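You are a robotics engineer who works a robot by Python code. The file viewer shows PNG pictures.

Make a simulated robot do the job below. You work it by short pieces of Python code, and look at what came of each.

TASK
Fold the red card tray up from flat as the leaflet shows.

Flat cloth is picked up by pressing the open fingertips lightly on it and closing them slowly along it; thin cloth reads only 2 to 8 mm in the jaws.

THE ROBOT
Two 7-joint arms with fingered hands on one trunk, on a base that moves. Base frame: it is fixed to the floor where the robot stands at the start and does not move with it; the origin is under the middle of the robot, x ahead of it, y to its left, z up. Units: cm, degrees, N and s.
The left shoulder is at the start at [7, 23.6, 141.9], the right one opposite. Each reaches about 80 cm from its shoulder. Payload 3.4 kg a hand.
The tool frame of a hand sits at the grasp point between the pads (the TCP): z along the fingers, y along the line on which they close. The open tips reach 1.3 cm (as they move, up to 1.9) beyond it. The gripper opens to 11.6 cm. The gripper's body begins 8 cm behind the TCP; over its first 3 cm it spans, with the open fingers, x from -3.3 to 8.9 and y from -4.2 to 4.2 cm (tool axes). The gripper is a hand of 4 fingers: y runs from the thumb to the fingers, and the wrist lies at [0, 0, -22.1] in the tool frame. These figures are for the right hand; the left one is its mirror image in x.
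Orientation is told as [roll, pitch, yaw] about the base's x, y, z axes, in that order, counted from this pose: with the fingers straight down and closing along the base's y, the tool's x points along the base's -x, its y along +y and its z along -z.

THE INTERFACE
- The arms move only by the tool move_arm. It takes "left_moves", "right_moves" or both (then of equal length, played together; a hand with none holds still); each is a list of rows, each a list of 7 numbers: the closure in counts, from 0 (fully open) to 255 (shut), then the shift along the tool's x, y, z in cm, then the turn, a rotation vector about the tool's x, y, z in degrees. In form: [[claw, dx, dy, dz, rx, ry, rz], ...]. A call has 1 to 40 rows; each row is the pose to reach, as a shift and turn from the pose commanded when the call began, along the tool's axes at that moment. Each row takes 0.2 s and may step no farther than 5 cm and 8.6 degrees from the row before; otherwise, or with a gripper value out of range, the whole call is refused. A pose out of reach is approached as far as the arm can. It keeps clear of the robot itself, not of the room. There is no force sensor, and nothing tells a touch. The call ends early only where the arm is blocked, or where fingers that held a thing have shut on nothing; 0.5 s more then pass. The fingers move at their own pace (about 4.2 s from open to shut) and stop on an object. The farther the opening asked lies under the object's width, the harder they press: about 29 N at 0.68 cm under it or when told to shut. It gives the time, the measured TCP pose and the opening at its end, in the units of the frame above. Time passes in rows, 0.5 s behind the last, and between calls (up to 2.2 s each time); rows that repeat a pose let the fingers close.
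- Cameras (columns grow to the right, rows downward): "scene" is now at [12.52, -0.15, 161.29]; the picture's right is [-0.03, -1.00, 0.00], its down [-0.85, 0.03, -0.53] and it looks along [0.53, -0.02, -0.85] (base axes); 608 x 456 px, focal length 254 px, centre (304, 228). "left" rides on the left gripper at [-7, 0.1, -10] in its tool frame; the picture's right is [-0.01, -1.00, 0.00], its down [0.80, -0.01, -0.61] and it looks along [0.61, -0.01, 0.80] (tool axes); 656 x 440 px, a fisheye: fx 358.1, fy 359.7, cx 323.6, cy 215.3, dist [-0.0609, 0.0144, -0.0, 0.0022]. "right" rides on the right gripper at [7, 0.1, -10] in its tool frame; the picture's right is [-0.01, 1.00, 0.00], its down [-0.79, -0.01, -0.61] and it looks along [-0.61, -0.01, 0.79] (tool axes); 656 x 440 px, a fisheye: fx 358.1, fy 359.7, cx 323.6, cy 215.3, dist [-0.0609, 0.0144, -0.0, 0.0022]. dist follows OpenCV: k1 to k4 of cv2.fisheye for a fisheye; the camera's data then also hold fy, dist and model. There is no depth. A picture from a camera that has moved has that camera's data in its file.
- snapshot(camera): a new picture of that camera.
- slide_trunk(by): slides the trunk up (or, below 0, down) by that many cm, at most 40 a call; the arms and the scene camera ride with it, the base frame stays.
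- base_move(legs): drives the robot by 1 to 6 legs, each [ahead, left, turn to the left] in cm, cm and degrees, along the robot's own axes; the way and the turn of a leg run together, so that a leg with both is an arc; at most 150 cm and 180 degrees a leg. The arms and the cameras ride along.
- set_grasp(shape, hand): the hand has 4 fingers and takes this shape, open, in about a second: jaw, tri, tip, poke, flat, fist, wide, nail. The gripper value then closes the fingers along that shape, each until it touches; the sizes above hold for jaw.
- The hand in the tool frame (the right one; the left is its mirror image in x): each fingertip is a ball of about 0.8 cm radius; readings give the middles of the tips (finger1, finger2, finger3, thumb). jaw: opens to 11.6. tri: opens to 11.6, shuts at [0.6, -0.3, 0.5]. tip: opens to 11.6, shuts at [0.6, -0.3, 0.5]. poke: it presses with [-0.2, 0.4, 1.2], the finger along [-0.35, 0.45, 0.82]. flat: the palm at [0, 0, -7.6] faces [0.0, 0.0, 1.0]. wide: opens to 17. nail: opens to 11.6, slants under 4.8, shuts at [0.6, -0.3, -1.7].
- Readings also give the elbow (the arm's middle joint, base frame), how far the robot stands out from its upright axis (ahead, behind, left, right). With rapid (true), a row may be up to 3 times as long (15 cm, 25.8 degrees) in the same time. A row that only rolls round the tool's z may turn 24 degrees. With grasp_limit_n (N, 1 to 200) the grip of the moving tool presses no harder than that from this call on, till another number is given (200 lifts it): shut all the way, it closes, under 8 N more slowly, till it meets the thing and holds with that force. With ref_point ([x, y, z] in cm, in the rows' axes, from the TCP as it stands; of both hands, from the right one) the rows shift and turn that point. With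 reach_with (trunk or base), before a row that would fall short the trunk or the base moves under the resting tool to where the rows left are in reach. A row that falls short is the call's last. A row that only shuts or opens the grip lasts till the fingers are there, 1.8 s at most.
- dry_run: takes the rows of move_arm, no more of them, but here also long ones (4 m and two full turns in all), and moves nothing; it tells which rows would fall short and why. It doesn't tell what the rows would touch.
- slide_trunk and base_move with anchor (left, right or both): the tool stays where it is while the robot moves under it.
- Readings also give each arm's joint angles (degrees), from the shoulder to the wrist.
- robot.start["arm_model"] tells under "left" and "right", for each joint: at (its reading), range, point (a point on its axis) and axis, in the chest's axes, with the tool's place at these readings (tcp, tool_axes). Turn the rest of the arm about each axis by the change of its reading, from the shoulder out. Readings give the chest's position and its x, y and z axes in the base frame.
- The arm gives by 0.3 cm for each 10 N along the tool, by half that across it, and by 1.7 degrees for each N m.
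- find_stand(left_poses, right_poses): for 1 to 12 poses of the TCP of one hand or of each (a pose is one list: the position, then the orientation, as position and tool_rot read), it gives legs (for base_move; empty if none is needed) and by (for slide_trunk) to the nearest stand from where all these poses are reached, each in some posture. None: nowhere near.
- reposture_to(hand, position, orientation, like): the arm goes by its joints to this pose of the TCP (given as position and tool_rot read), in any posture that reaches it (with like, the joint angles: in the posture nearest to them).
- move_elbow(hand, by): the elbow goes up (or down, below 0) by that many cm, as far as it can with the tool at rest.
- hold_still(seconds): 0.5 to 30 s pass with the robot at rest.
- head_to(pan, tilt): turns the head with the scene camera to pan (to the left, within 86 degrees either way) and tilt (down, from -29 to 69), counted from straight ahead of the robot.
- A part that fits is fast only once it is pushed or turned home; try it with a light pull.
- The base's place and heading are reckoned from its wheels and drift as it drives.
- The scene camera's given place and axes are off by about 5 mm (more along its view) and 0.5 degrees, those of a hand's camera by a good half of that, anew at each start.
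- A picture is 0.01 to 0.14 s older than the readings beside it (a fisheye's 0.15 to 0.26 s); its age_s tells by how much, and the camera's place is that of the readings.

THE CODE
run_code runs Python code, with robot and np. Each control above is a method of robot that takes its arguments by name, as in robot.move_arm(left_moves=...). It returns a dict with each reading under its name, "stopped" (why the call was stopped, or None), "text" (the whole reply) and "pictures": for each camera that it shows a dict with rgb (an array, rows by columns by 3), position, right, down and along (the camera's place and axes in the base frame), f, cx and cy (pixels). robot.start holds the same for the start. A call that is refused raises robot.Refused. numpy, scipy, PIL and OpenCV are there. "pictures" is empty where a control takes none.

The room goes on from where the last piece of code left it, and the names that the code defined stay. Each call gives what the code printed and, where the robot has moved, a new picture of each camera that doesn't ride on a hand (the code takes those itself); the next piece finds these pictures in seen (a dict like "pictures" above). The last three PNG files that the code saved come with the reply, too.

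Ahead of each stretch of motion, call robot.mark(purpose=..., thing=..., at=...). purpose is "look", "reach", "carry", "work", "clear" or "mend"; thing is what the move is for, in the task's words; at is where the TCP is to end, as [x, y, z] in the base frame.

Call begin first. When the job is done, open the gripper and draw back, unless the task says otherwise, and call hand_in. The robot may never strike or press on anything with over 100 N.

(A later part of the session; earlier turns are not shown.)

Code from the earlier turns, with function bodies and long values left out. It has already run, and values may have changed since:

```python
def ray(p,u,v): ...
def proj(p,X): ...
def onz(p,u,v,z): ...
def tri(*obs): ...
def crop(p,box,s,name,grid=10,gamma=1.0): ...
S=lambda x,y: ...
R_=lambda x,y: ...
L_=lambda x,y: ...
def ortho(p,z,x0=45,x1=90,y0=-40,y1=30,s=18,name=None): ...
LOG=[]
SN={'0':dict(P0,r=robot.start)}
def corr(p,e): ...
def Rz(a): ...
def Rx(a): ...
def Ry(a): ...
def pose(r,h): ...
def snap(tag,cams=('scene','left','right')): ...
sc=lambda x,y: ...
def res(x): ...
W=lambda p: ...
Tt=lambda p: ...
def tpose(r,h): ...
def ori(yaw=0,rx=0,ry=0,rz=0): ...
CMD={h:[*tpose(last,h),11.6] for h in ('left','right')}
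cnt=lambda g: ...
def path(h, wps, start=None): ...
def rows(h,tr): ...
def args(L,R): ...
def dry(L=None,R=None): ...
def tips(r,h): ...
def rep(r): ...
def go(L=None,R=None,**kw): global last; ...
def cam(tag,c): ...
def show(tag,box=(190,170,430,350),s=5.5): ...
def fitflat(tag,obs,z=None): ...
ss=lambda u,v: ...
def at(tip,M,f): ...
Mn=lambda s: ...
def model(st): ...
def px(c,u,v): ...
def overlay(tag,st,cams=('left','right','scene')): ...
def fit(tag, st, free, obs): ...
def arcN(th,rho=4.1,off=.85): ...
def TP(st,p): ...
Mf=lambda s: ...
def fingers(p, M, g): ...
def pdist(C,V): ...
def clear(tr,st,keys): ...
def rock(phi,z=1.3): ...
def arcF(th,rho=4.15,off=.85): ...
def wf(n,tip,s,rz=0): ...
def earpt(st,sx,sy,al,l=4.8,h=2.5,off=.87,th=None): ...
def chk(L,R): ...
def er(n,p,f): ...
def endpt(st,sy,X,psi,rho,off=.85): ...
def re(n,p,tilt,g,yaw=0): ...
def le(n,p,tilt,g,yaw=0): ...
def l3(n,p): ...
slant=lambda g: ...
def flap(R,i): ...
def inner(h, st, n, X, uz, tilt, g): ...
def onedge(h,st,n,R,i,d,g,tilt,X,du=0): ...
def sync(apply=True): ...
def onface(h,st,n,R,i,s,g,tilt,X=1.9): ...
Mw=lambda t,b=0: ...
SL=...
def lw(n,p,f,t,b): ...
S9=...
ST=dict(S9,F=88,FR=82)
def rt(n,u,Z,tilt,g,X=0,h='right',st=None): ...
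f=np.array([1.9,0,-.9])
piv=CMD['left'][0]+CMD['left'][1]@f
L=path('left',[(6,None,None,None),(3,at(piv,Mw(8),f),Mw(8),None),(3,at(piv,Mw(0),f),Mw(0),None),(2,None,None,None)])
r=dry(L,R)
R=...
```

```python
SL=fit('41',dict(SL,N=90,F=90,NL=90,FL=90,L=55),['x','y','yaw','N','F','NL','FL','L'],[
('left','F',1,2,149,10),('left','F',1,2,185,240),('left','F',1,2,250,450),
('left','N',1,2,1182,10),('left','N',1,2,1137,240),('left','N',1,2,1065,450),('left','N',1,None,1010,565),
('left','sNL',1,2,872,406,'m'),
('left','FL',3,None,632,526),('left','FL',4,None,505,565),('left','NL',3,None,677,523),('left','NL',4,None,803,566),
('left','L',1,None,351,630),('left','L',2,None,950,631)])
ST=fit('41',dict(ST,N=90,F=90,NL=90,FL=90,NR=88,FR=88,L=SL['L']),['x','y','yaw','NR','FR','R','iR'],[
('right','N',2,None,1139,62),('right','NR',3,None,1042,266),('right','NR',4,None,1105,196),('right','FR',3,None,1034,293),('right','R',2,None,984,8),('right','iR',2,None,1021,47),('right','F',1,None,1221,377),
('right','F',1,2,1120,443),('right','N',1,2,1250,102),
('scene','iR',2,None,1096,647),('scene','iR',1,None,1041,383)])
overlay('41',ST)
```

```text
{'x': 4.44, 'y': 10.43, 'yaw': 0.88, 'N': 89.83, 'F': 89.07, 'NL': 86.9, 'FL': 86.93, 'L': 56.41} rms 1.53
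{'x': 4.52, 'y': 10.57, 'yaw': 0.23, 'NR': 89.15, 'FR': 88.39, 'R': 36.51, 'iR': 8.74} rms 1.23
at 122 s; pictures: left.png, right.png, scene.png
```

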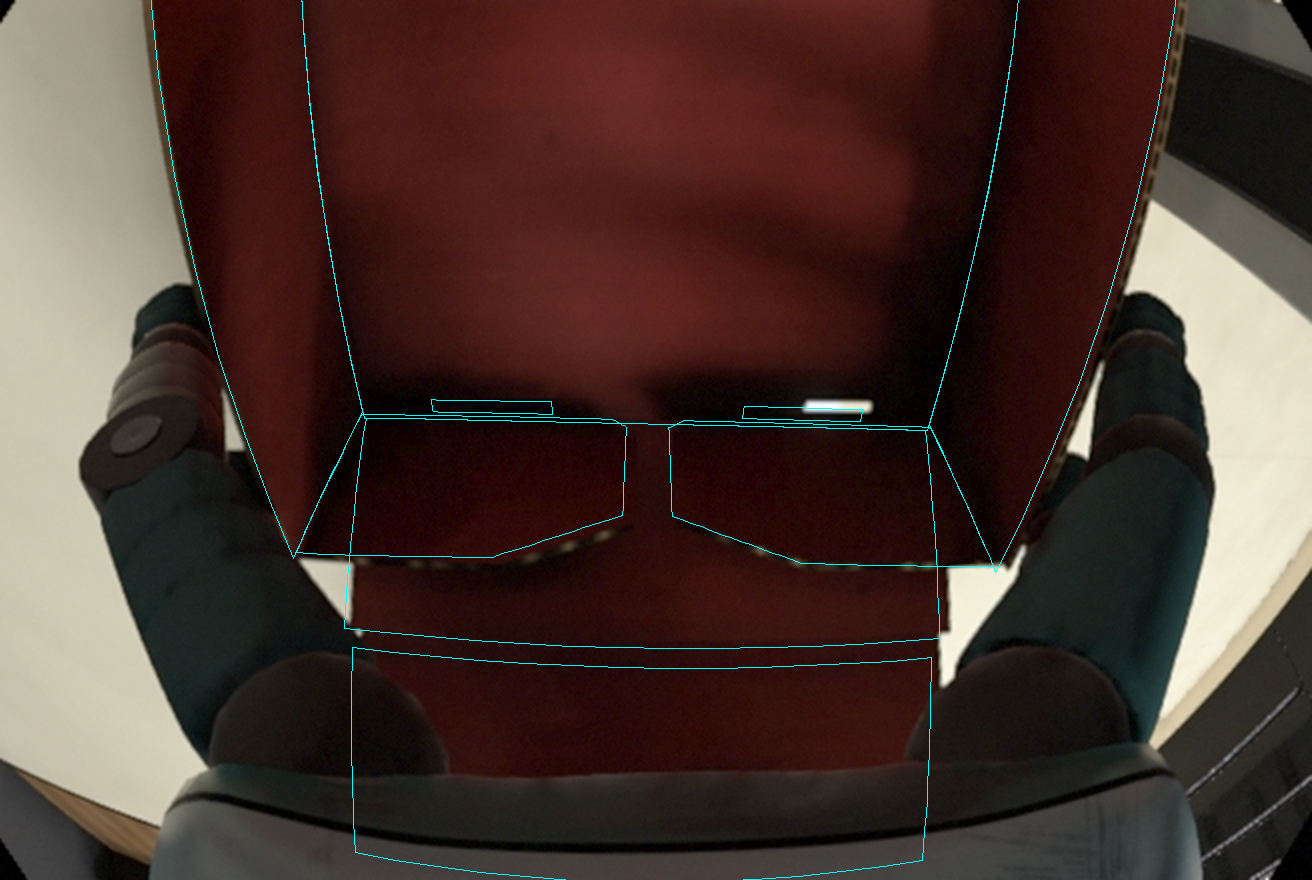

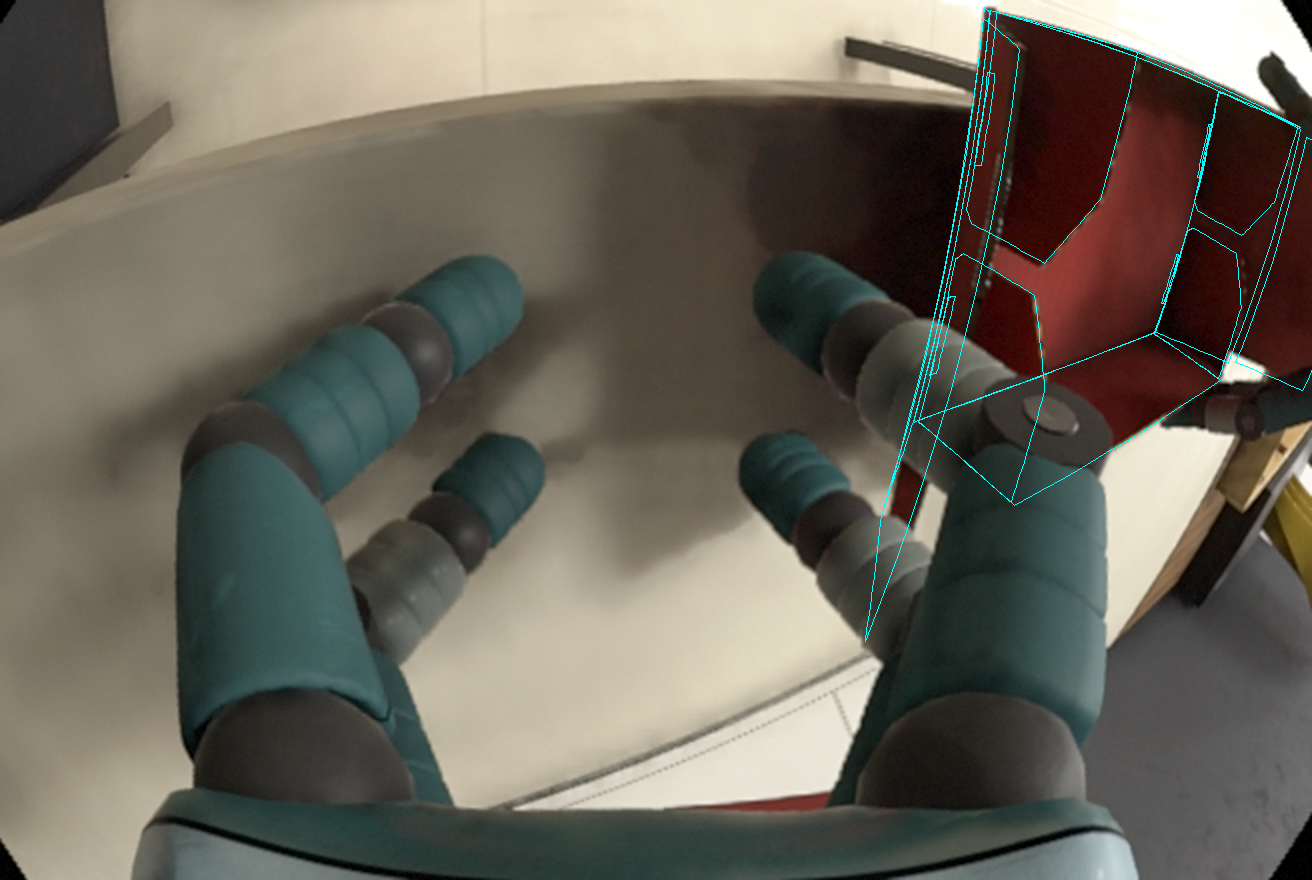

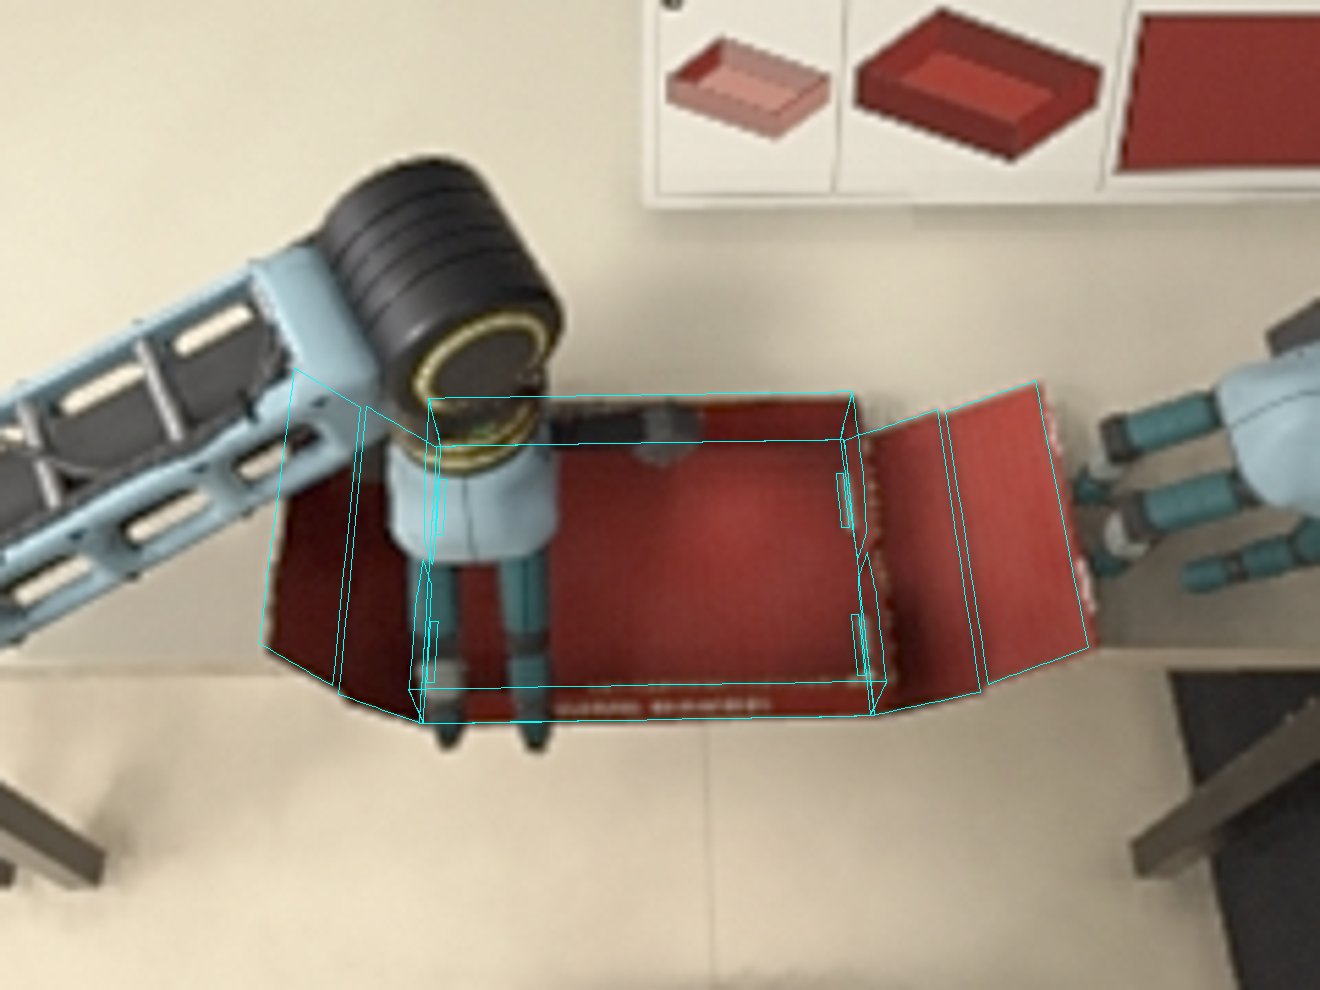

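```python
ST=dict(ST,x=4.48,y=10.52,yaw=.6,R=39,iR=4)
h='right'
R=path(h,[onedge(h,ST,2,41,3,2.0,3.8,25,1.9),onedge(h,ST,2,57,3,1.7,3.8,24,1.9),onedge(h,ST,2,74,4,1.4,3.8,23,1.9),onface(h,ST,2,89,6,3.9,3.8,22),onface(h,ST,2,91,26,3.9,3.8,21),onface(h,ST,2,91,48,3.9,3.8,20)])
L=path('left',[(1,None,None,None)])
chk(L,R)
robot.mark(purpose='work',thing='right end wall and inner wall of the red card tray',at=W(R[-1][0]).tolist())
go(L,R);show('42')
```

```text
left max step 0.0 0.0
right max step 1.86 0.5
hands apart [17.8, 17.5, 16.8, 15.6, 14.2, 12.7, 11.1, 9.5, 8.1, 7.1, 6.2, 5.2, 4.6]
t 124.9 stopped None trunk [-73.5, 20.5]
left pos [ 4.34 17.61  3.89] err [-0.01 -0.18  0.03] rot err [0.   0.   0.15] gap 16.01 elbow [-11.7   43.56  23.82] 
  J [33.5, 22.5, -61.6, 102.5, 40.0, -98.4, 63.4] 
  tips [[12.66, 15.96, 4.37], [12.61, 19.74, 4.35], [-3.9, 19.24, 4.43], [-4.18, 15.51, 4.56]] 
  tool [[-1.88, 8.27, -0.48], [1.9, 8.32, -0.46], [1.86, -8.19, -0.54], [-1.86, -8.58, -0.67]]
right pos [ 4.61 -0.07  8.88] err [0.02 0.03 0.09] rot err [0.4  0.21 0.3 ] gap 3.82 elbow [-16.72 -29.12  26.18] 
  J [21.9, 43.0, -41.2, 116.8, 60.6, -85.3, -40.9] 
  tips [[2.67, 2.59, 9.43], [6.47, 2.68, 9.43], [6.47, -2.35, 7.42], [2.74, -2.52, 7.49]] 
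  tool [[1.9, 2.71, 0.43], [-1.9, 2.74, 0.43], [-1.83, -2.68, 0.56], [1.9, -2.76, 0.47]]
at 125 s; pictures: scene, left.png, right.png, scene.png
```

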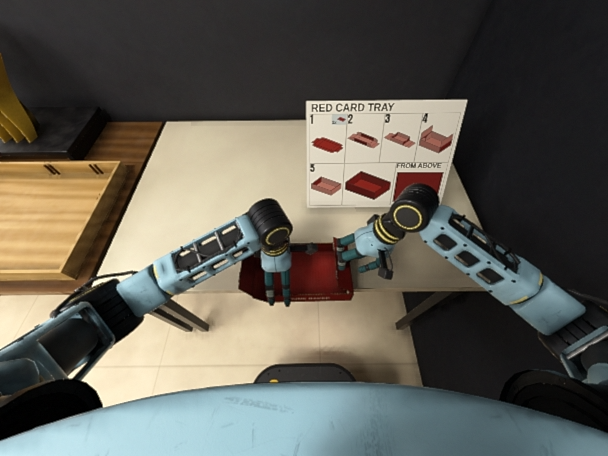

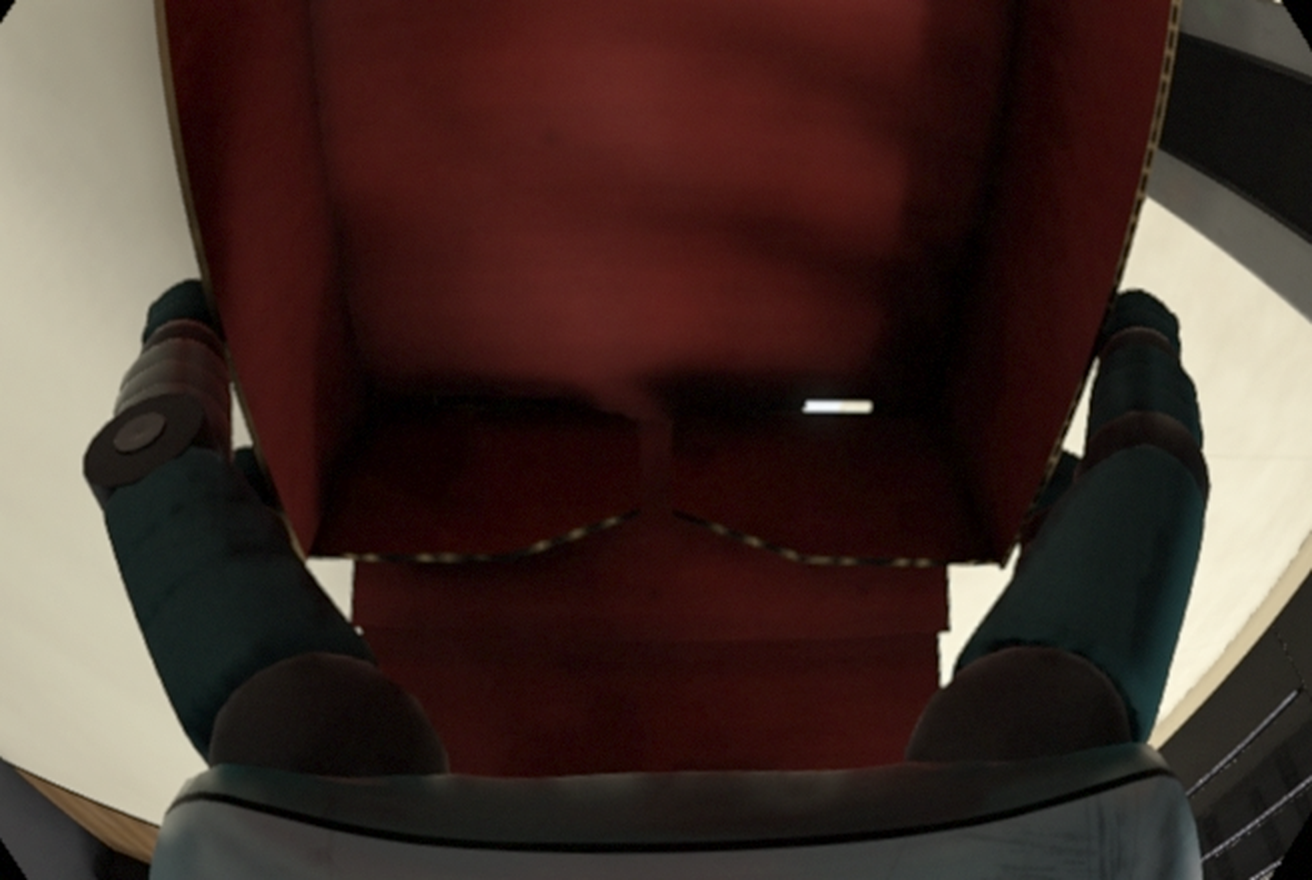

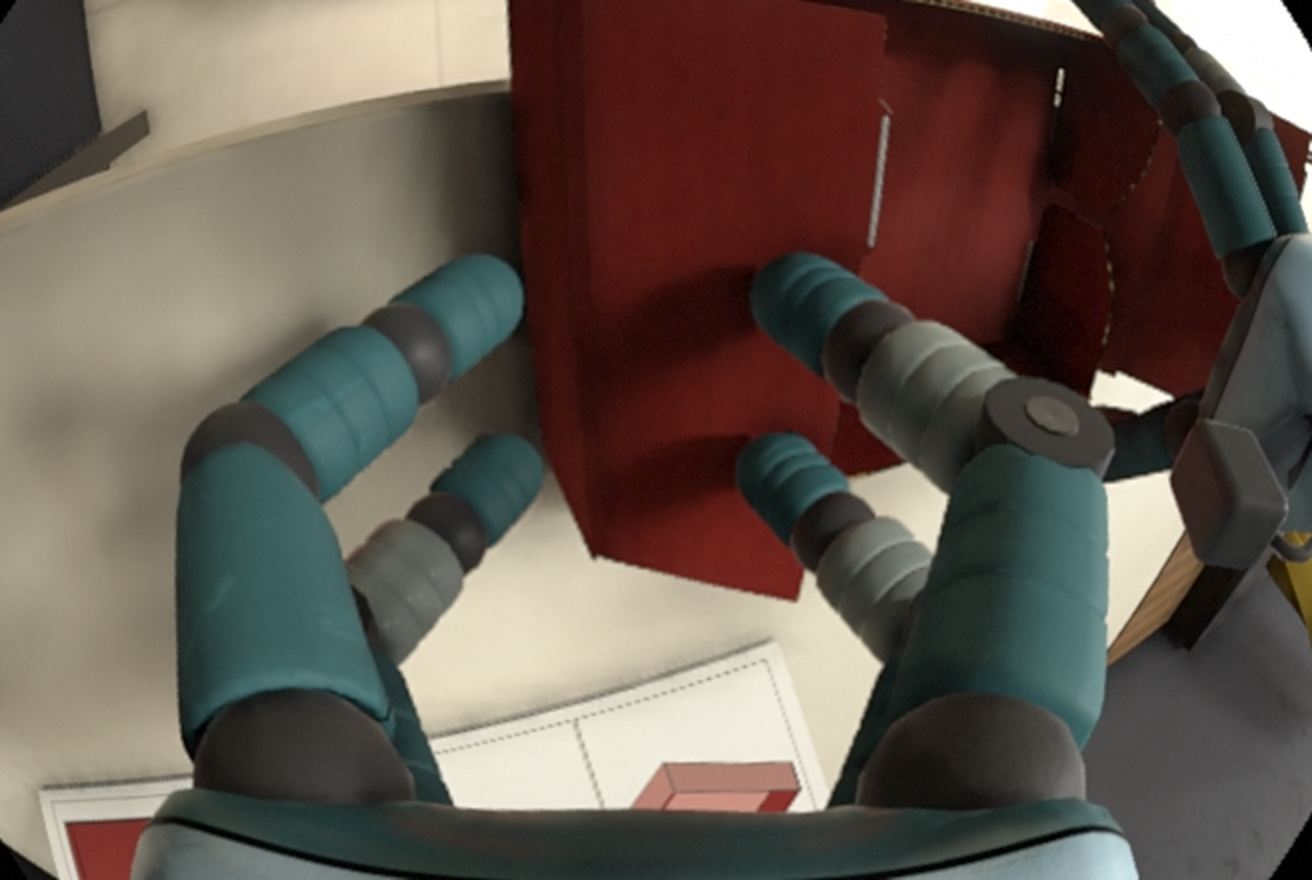

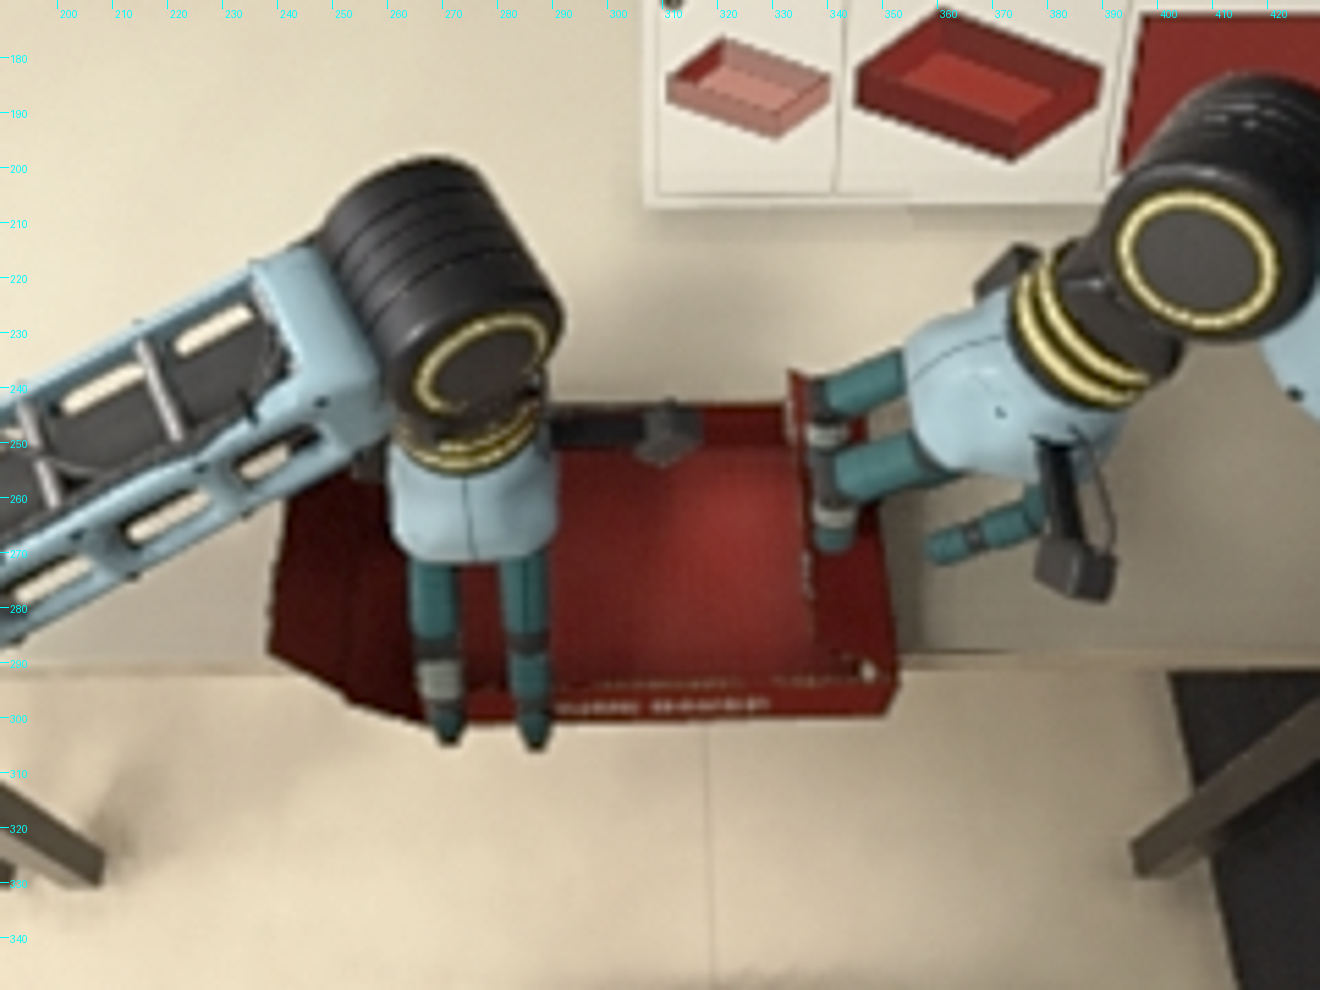

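```python
SL=fit('42',SL,['x','y','yaw','N','F','NL','FL','L'],[
('left','F',1,2,160,10),('left','F',1,2,197,240),('left','F',1,2,259,450),
('left','N',1,2,1173,10),('left','N',1,2,1129,240),('left','N',1,2,1060,450),('left','N',1,None,1004,565),
('left','sNL',1,2,872,406,'m'),
('left','FL',3,None,639,513),('left','FL',4,None,510,557),('left','NL',3,None,672,512),('left','NL',4,None,800,559),
('left','L',1,None,351,630),('left','L',2,None,950,631)])
S2=fit('42',dict(ST,R=91,iR=48,N=SL['N'],F=SL['F']),['x','y','yaw','R','iR'],[
('right','iR',2,None,886,16),('right','iR',1,None,797,601),('right','R',1,None,593,557),('right','R',3,0,510,30),('right','R',3,0,523,230),('right','R',3,0,539,410),
('right','R',1,2,567,200),('right','iR',3,0,588,200),('right','sNL',1,2,1061,69,'m'),('right','N',1,2,1000,15),('right','F',1,2,870,472),('right','L',1,None,1112,377)])
overlay('42',S2)
```

```text
{'x': 4.46, 'y': 10.41, 'yaw': 0.83, 'N': 91.45, 'F': 91.2, 'NL': 87.9, 'FL': 87.92, 'L': 56.1} rms 1.12
{'x': 4.24, 'y': 10.22, 'yaw': 0.52, 'R': 90.78, 'iR': 49.0} rms 1.08
at 125 s; pictures: left.png, right.png, scene.png
```

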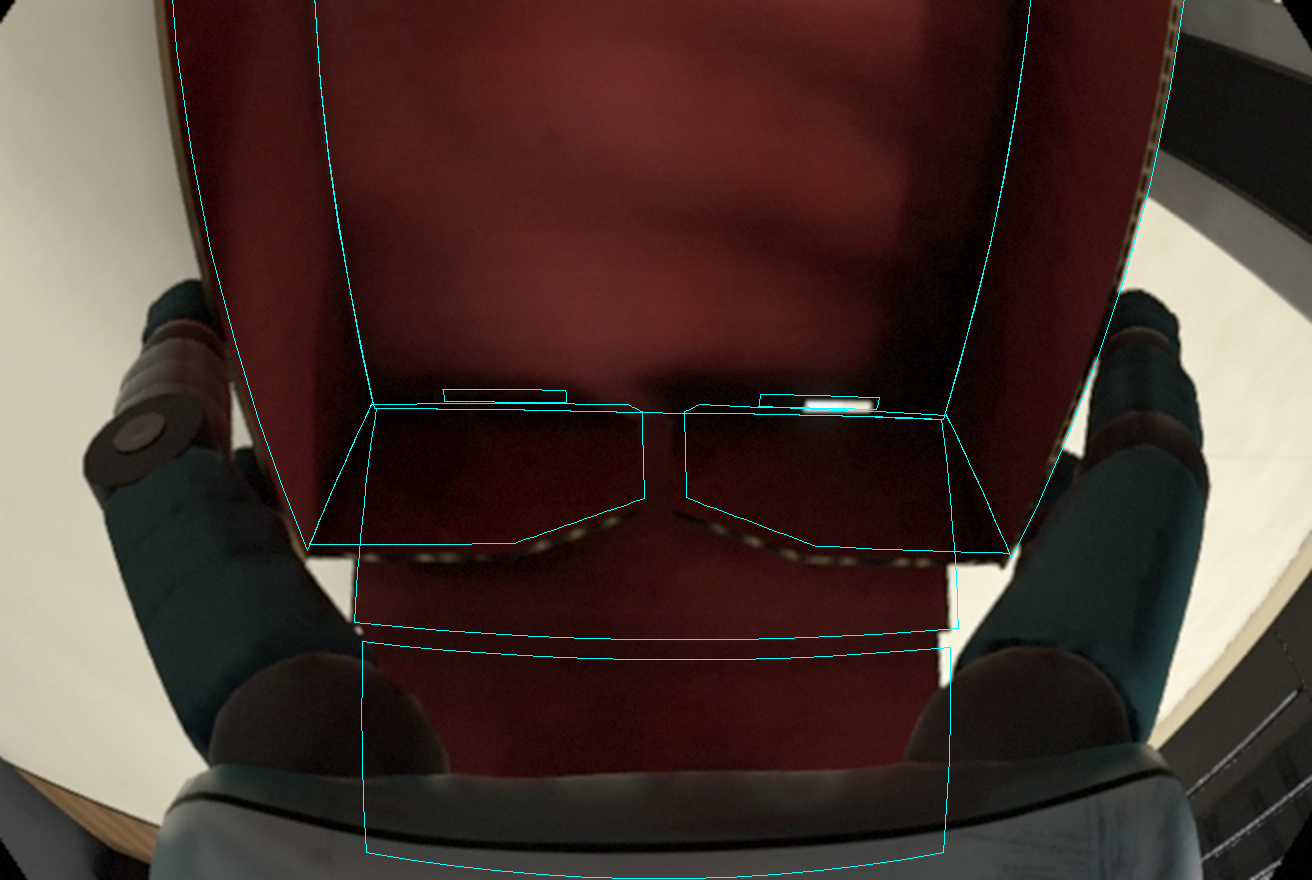

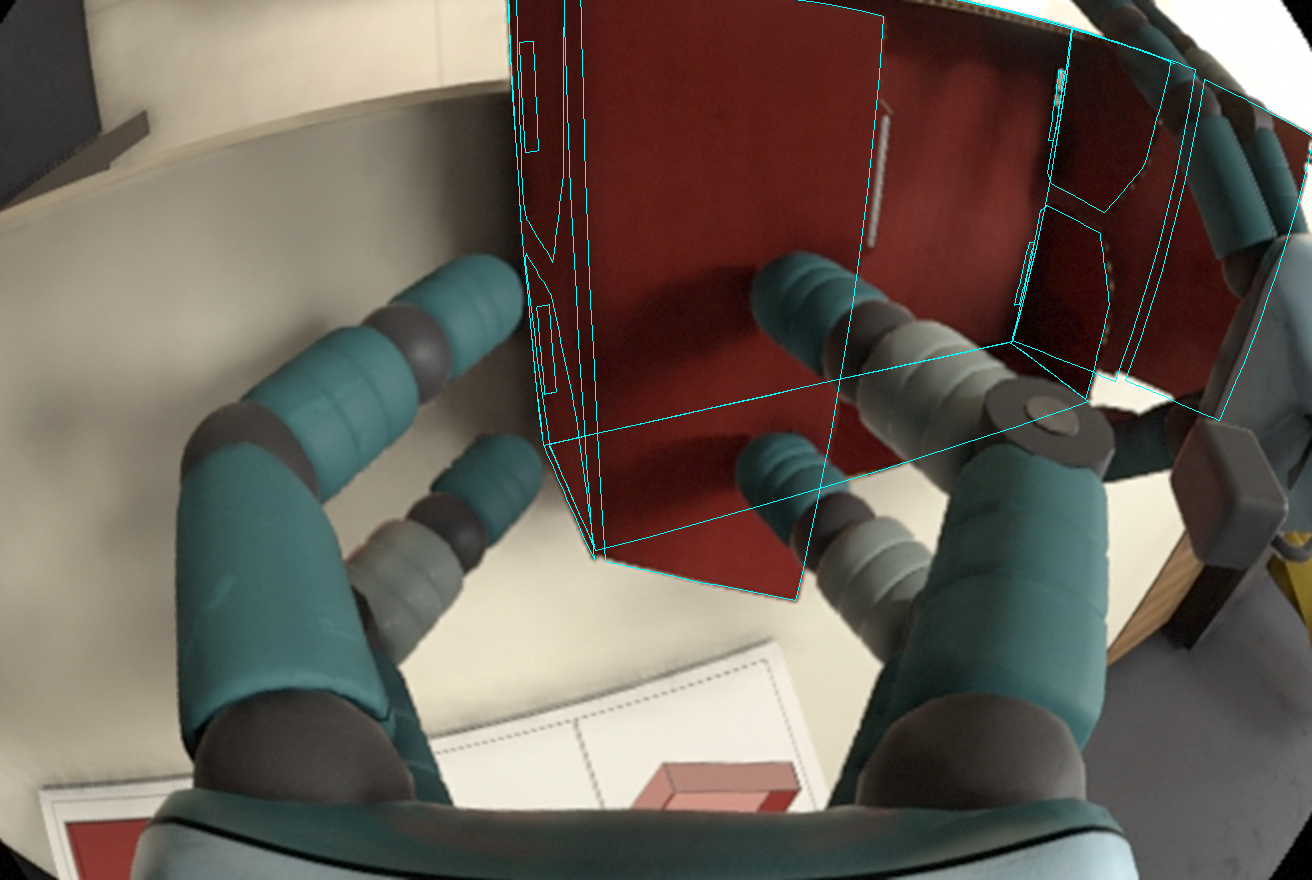

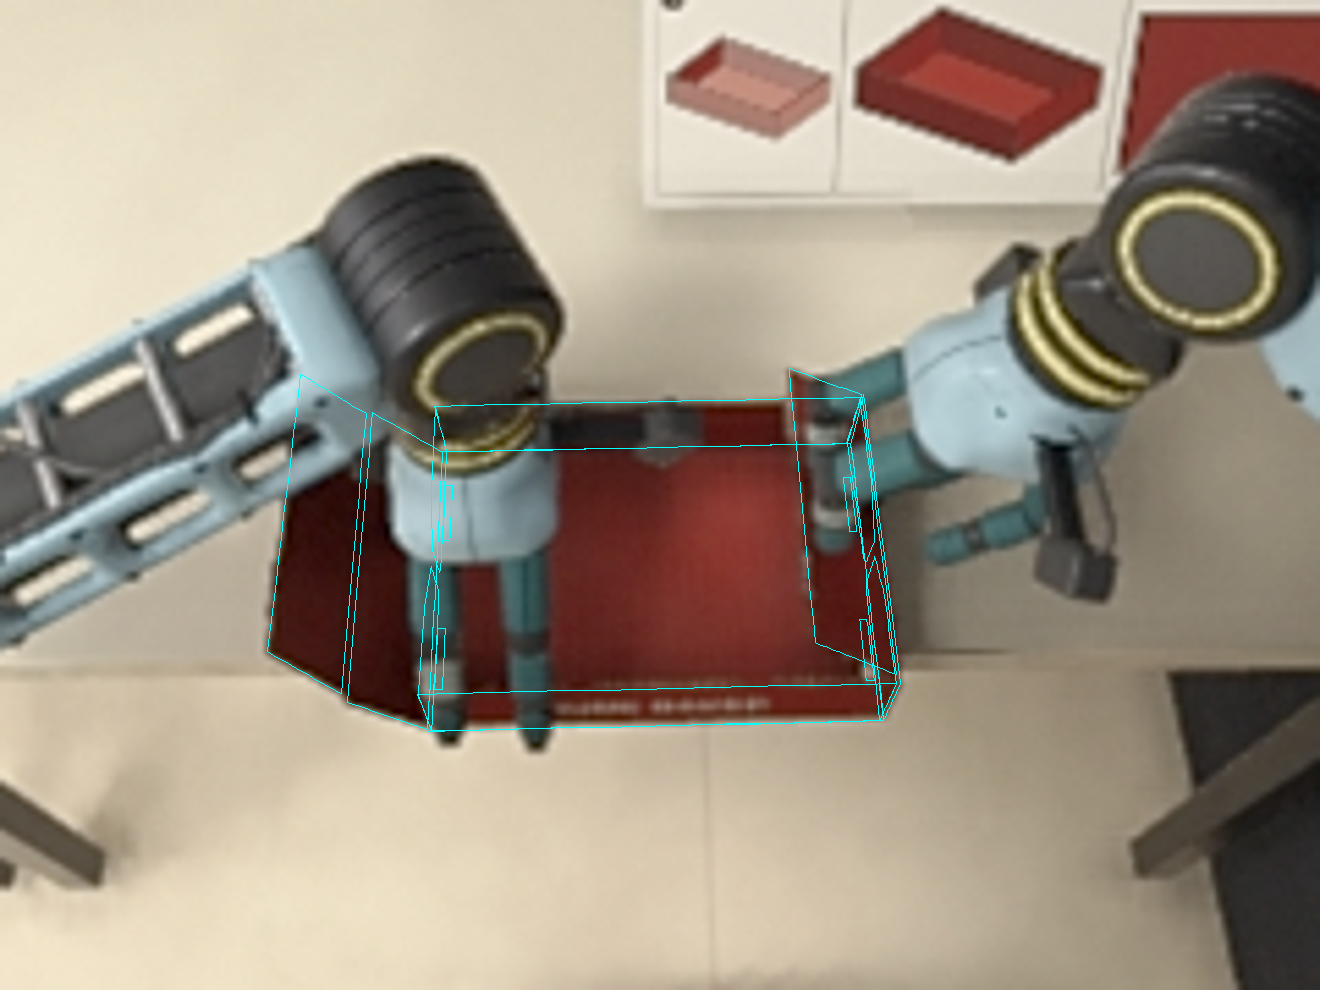

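```python
ST=dict(S2,x=4.35,y=10.37,yaw=.6)
R=path(h,[onface(h,ST,2,90.5,70,3.8,3.8,19),onface(h,ST,2,90.5,92,3.65,3.8,17.5),onface(h,ST,2,90.5,112,3.65,3.8,17),onface(h,ST,2,90.5,130,3.75,3.8,17)])
chk(L,R)
print([np.round((w[0]+w[1]@np.array([0,-2.7,.47])-[0,10.37,0])[1:],2).tolist() for w in R])
robot.mark(purpose='work',thing='right inner wall of the red card tray',at=W(R[-1][0]).tolist())
go(L,R);show('43')
```

```text
left max step 0.0 0.0
right max step 0.86 0.75
hands apart [4.6, 4.2, 3.8, 3.5, 3.5, 3.7, 4.0, 4.5, 4.9]
[[-12.52, 7.04], [-12.07, 6.35], [-11.8, 5.72], [-11.64, 5.06], [-11.59, 4.39], [-11.58, 3.73], [-11.7, 2.95], [-11.82, 2.49]]
t 127.1 stopped None trunk [-73.5, 20.5]
left pos [ 4.34 17.63  3.89] err [-0.01 -0.16  0.03] rot err [0.   0.   0.15] gap 16.01 elbow [-11.7   43.56  23.82] 
  J [33.5, 22.5, -61.7, 102.4, 40.0, -98.4, 63.4] 
  tips [[12.66, 15.98, 4.37], [12.6, 19.76, 4.35], [-3.9, 19.26, 4.43], [-4.19, 15.53, 4.56]] 
  tool [[-1.88, 8.27, -0.48], [1.9, 8.32, -0.46], [1.86, -8.19, -0.54], [-1.86, -8.58, -0.67]]
right pos [4.41 0.99 3.84] err [-0.03 -0.01  0.12] rot err [0.6  0.01 0.2 ] gap 3.8 elbow [-17.12 -27.52  24.9 ] 
  J [20.8, 39.3, -46.7, 110.7, 53.4, -81.3, -41.9] 
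  tips [[2.54, 3.69, 4.15], [6.28, 3.76, 4.26], [6.28, -1.37, 2.5], [2.55, -1.53, 2.56]] 
  tool [[1.84, 2.69, 0.53], [-1.9, 2.74, 0.43], [-1.83, -2.68, 0.56], [1.9, -2.76, 0.47]]
at 127 s; pictures: scene, left.png, right.png, scene.png
```

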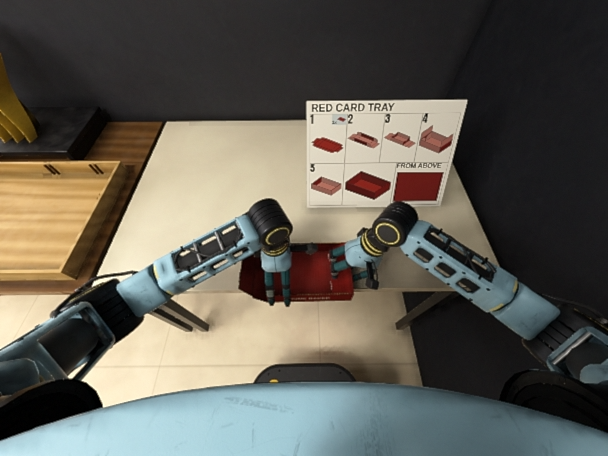

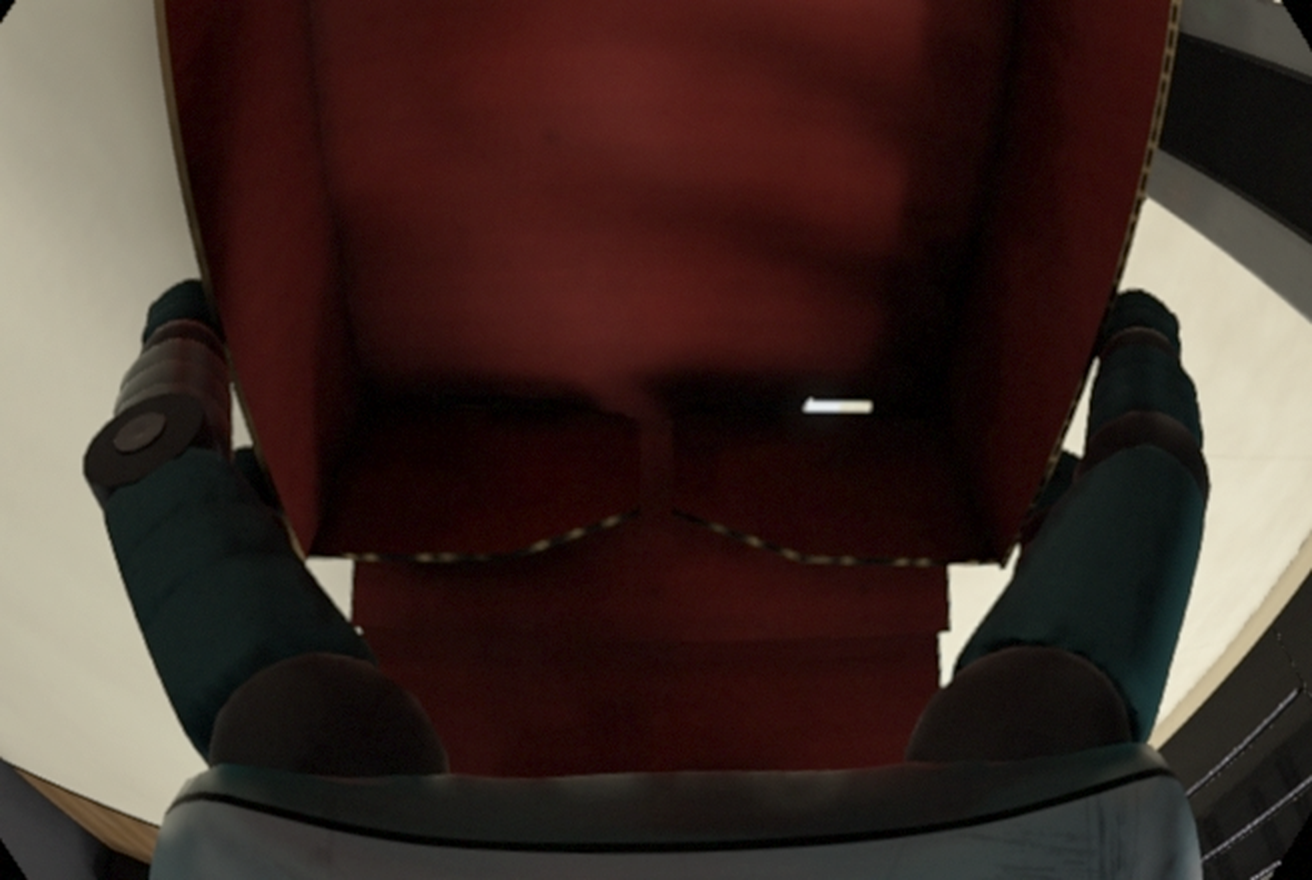

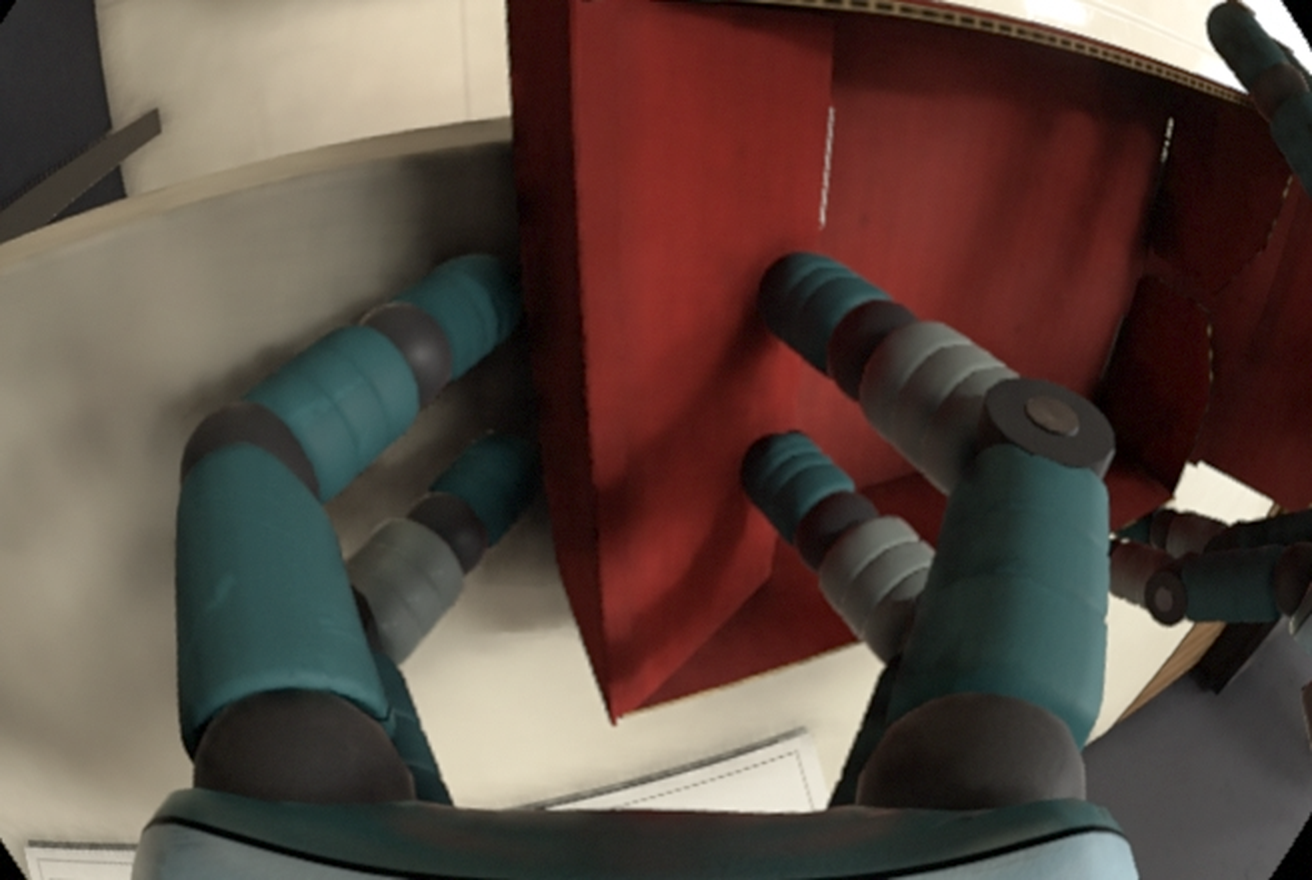

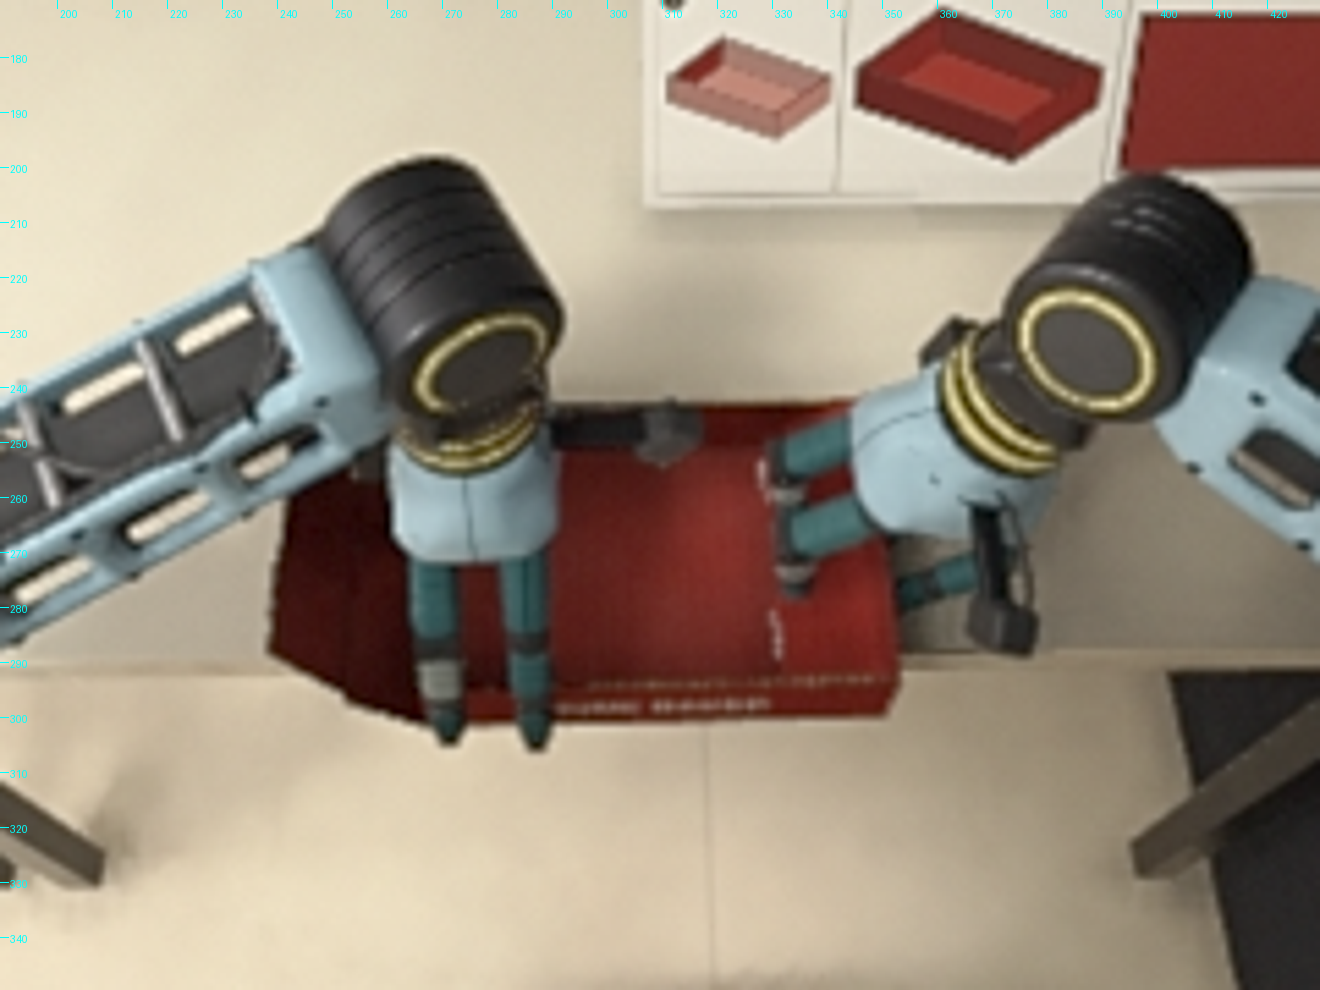

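```python
S2=fit('43',dict(ST,R=90,iR=130),['x','y','yaw','R','iR'],[
('right','iR',1,None,770,575),('right','iR',1,2,833,50),('right','R',1,None,613,724),('right','R',3,0,508,30),('right','R',3,0,520,230),('right','R',3,0,553,540),
('right','R',1,2,577,200),('right','R',1,2,598,500),('right','sNL',1,2,1171,119,'m'),('right','N',1,2,1000,27),('right','F',1,2,760,677),('right','L',1,None,1190,464)])
overlay('43',S2,cams=('right',))
crop(SN['43']['right'],(240,0,440,130),6,'a.png',gamma=.5)
crop(SN['43']['right'],(250,250,440,380),6,'b.png',gamma=.5)
```

```text
{'x': 4.27, 'y': 10.22, 'yaw': 0.83, 'R': 91.16, 'iR': 121.32} rms 3.06
at 127 s; pictures: right.png, a.png, b.png
```

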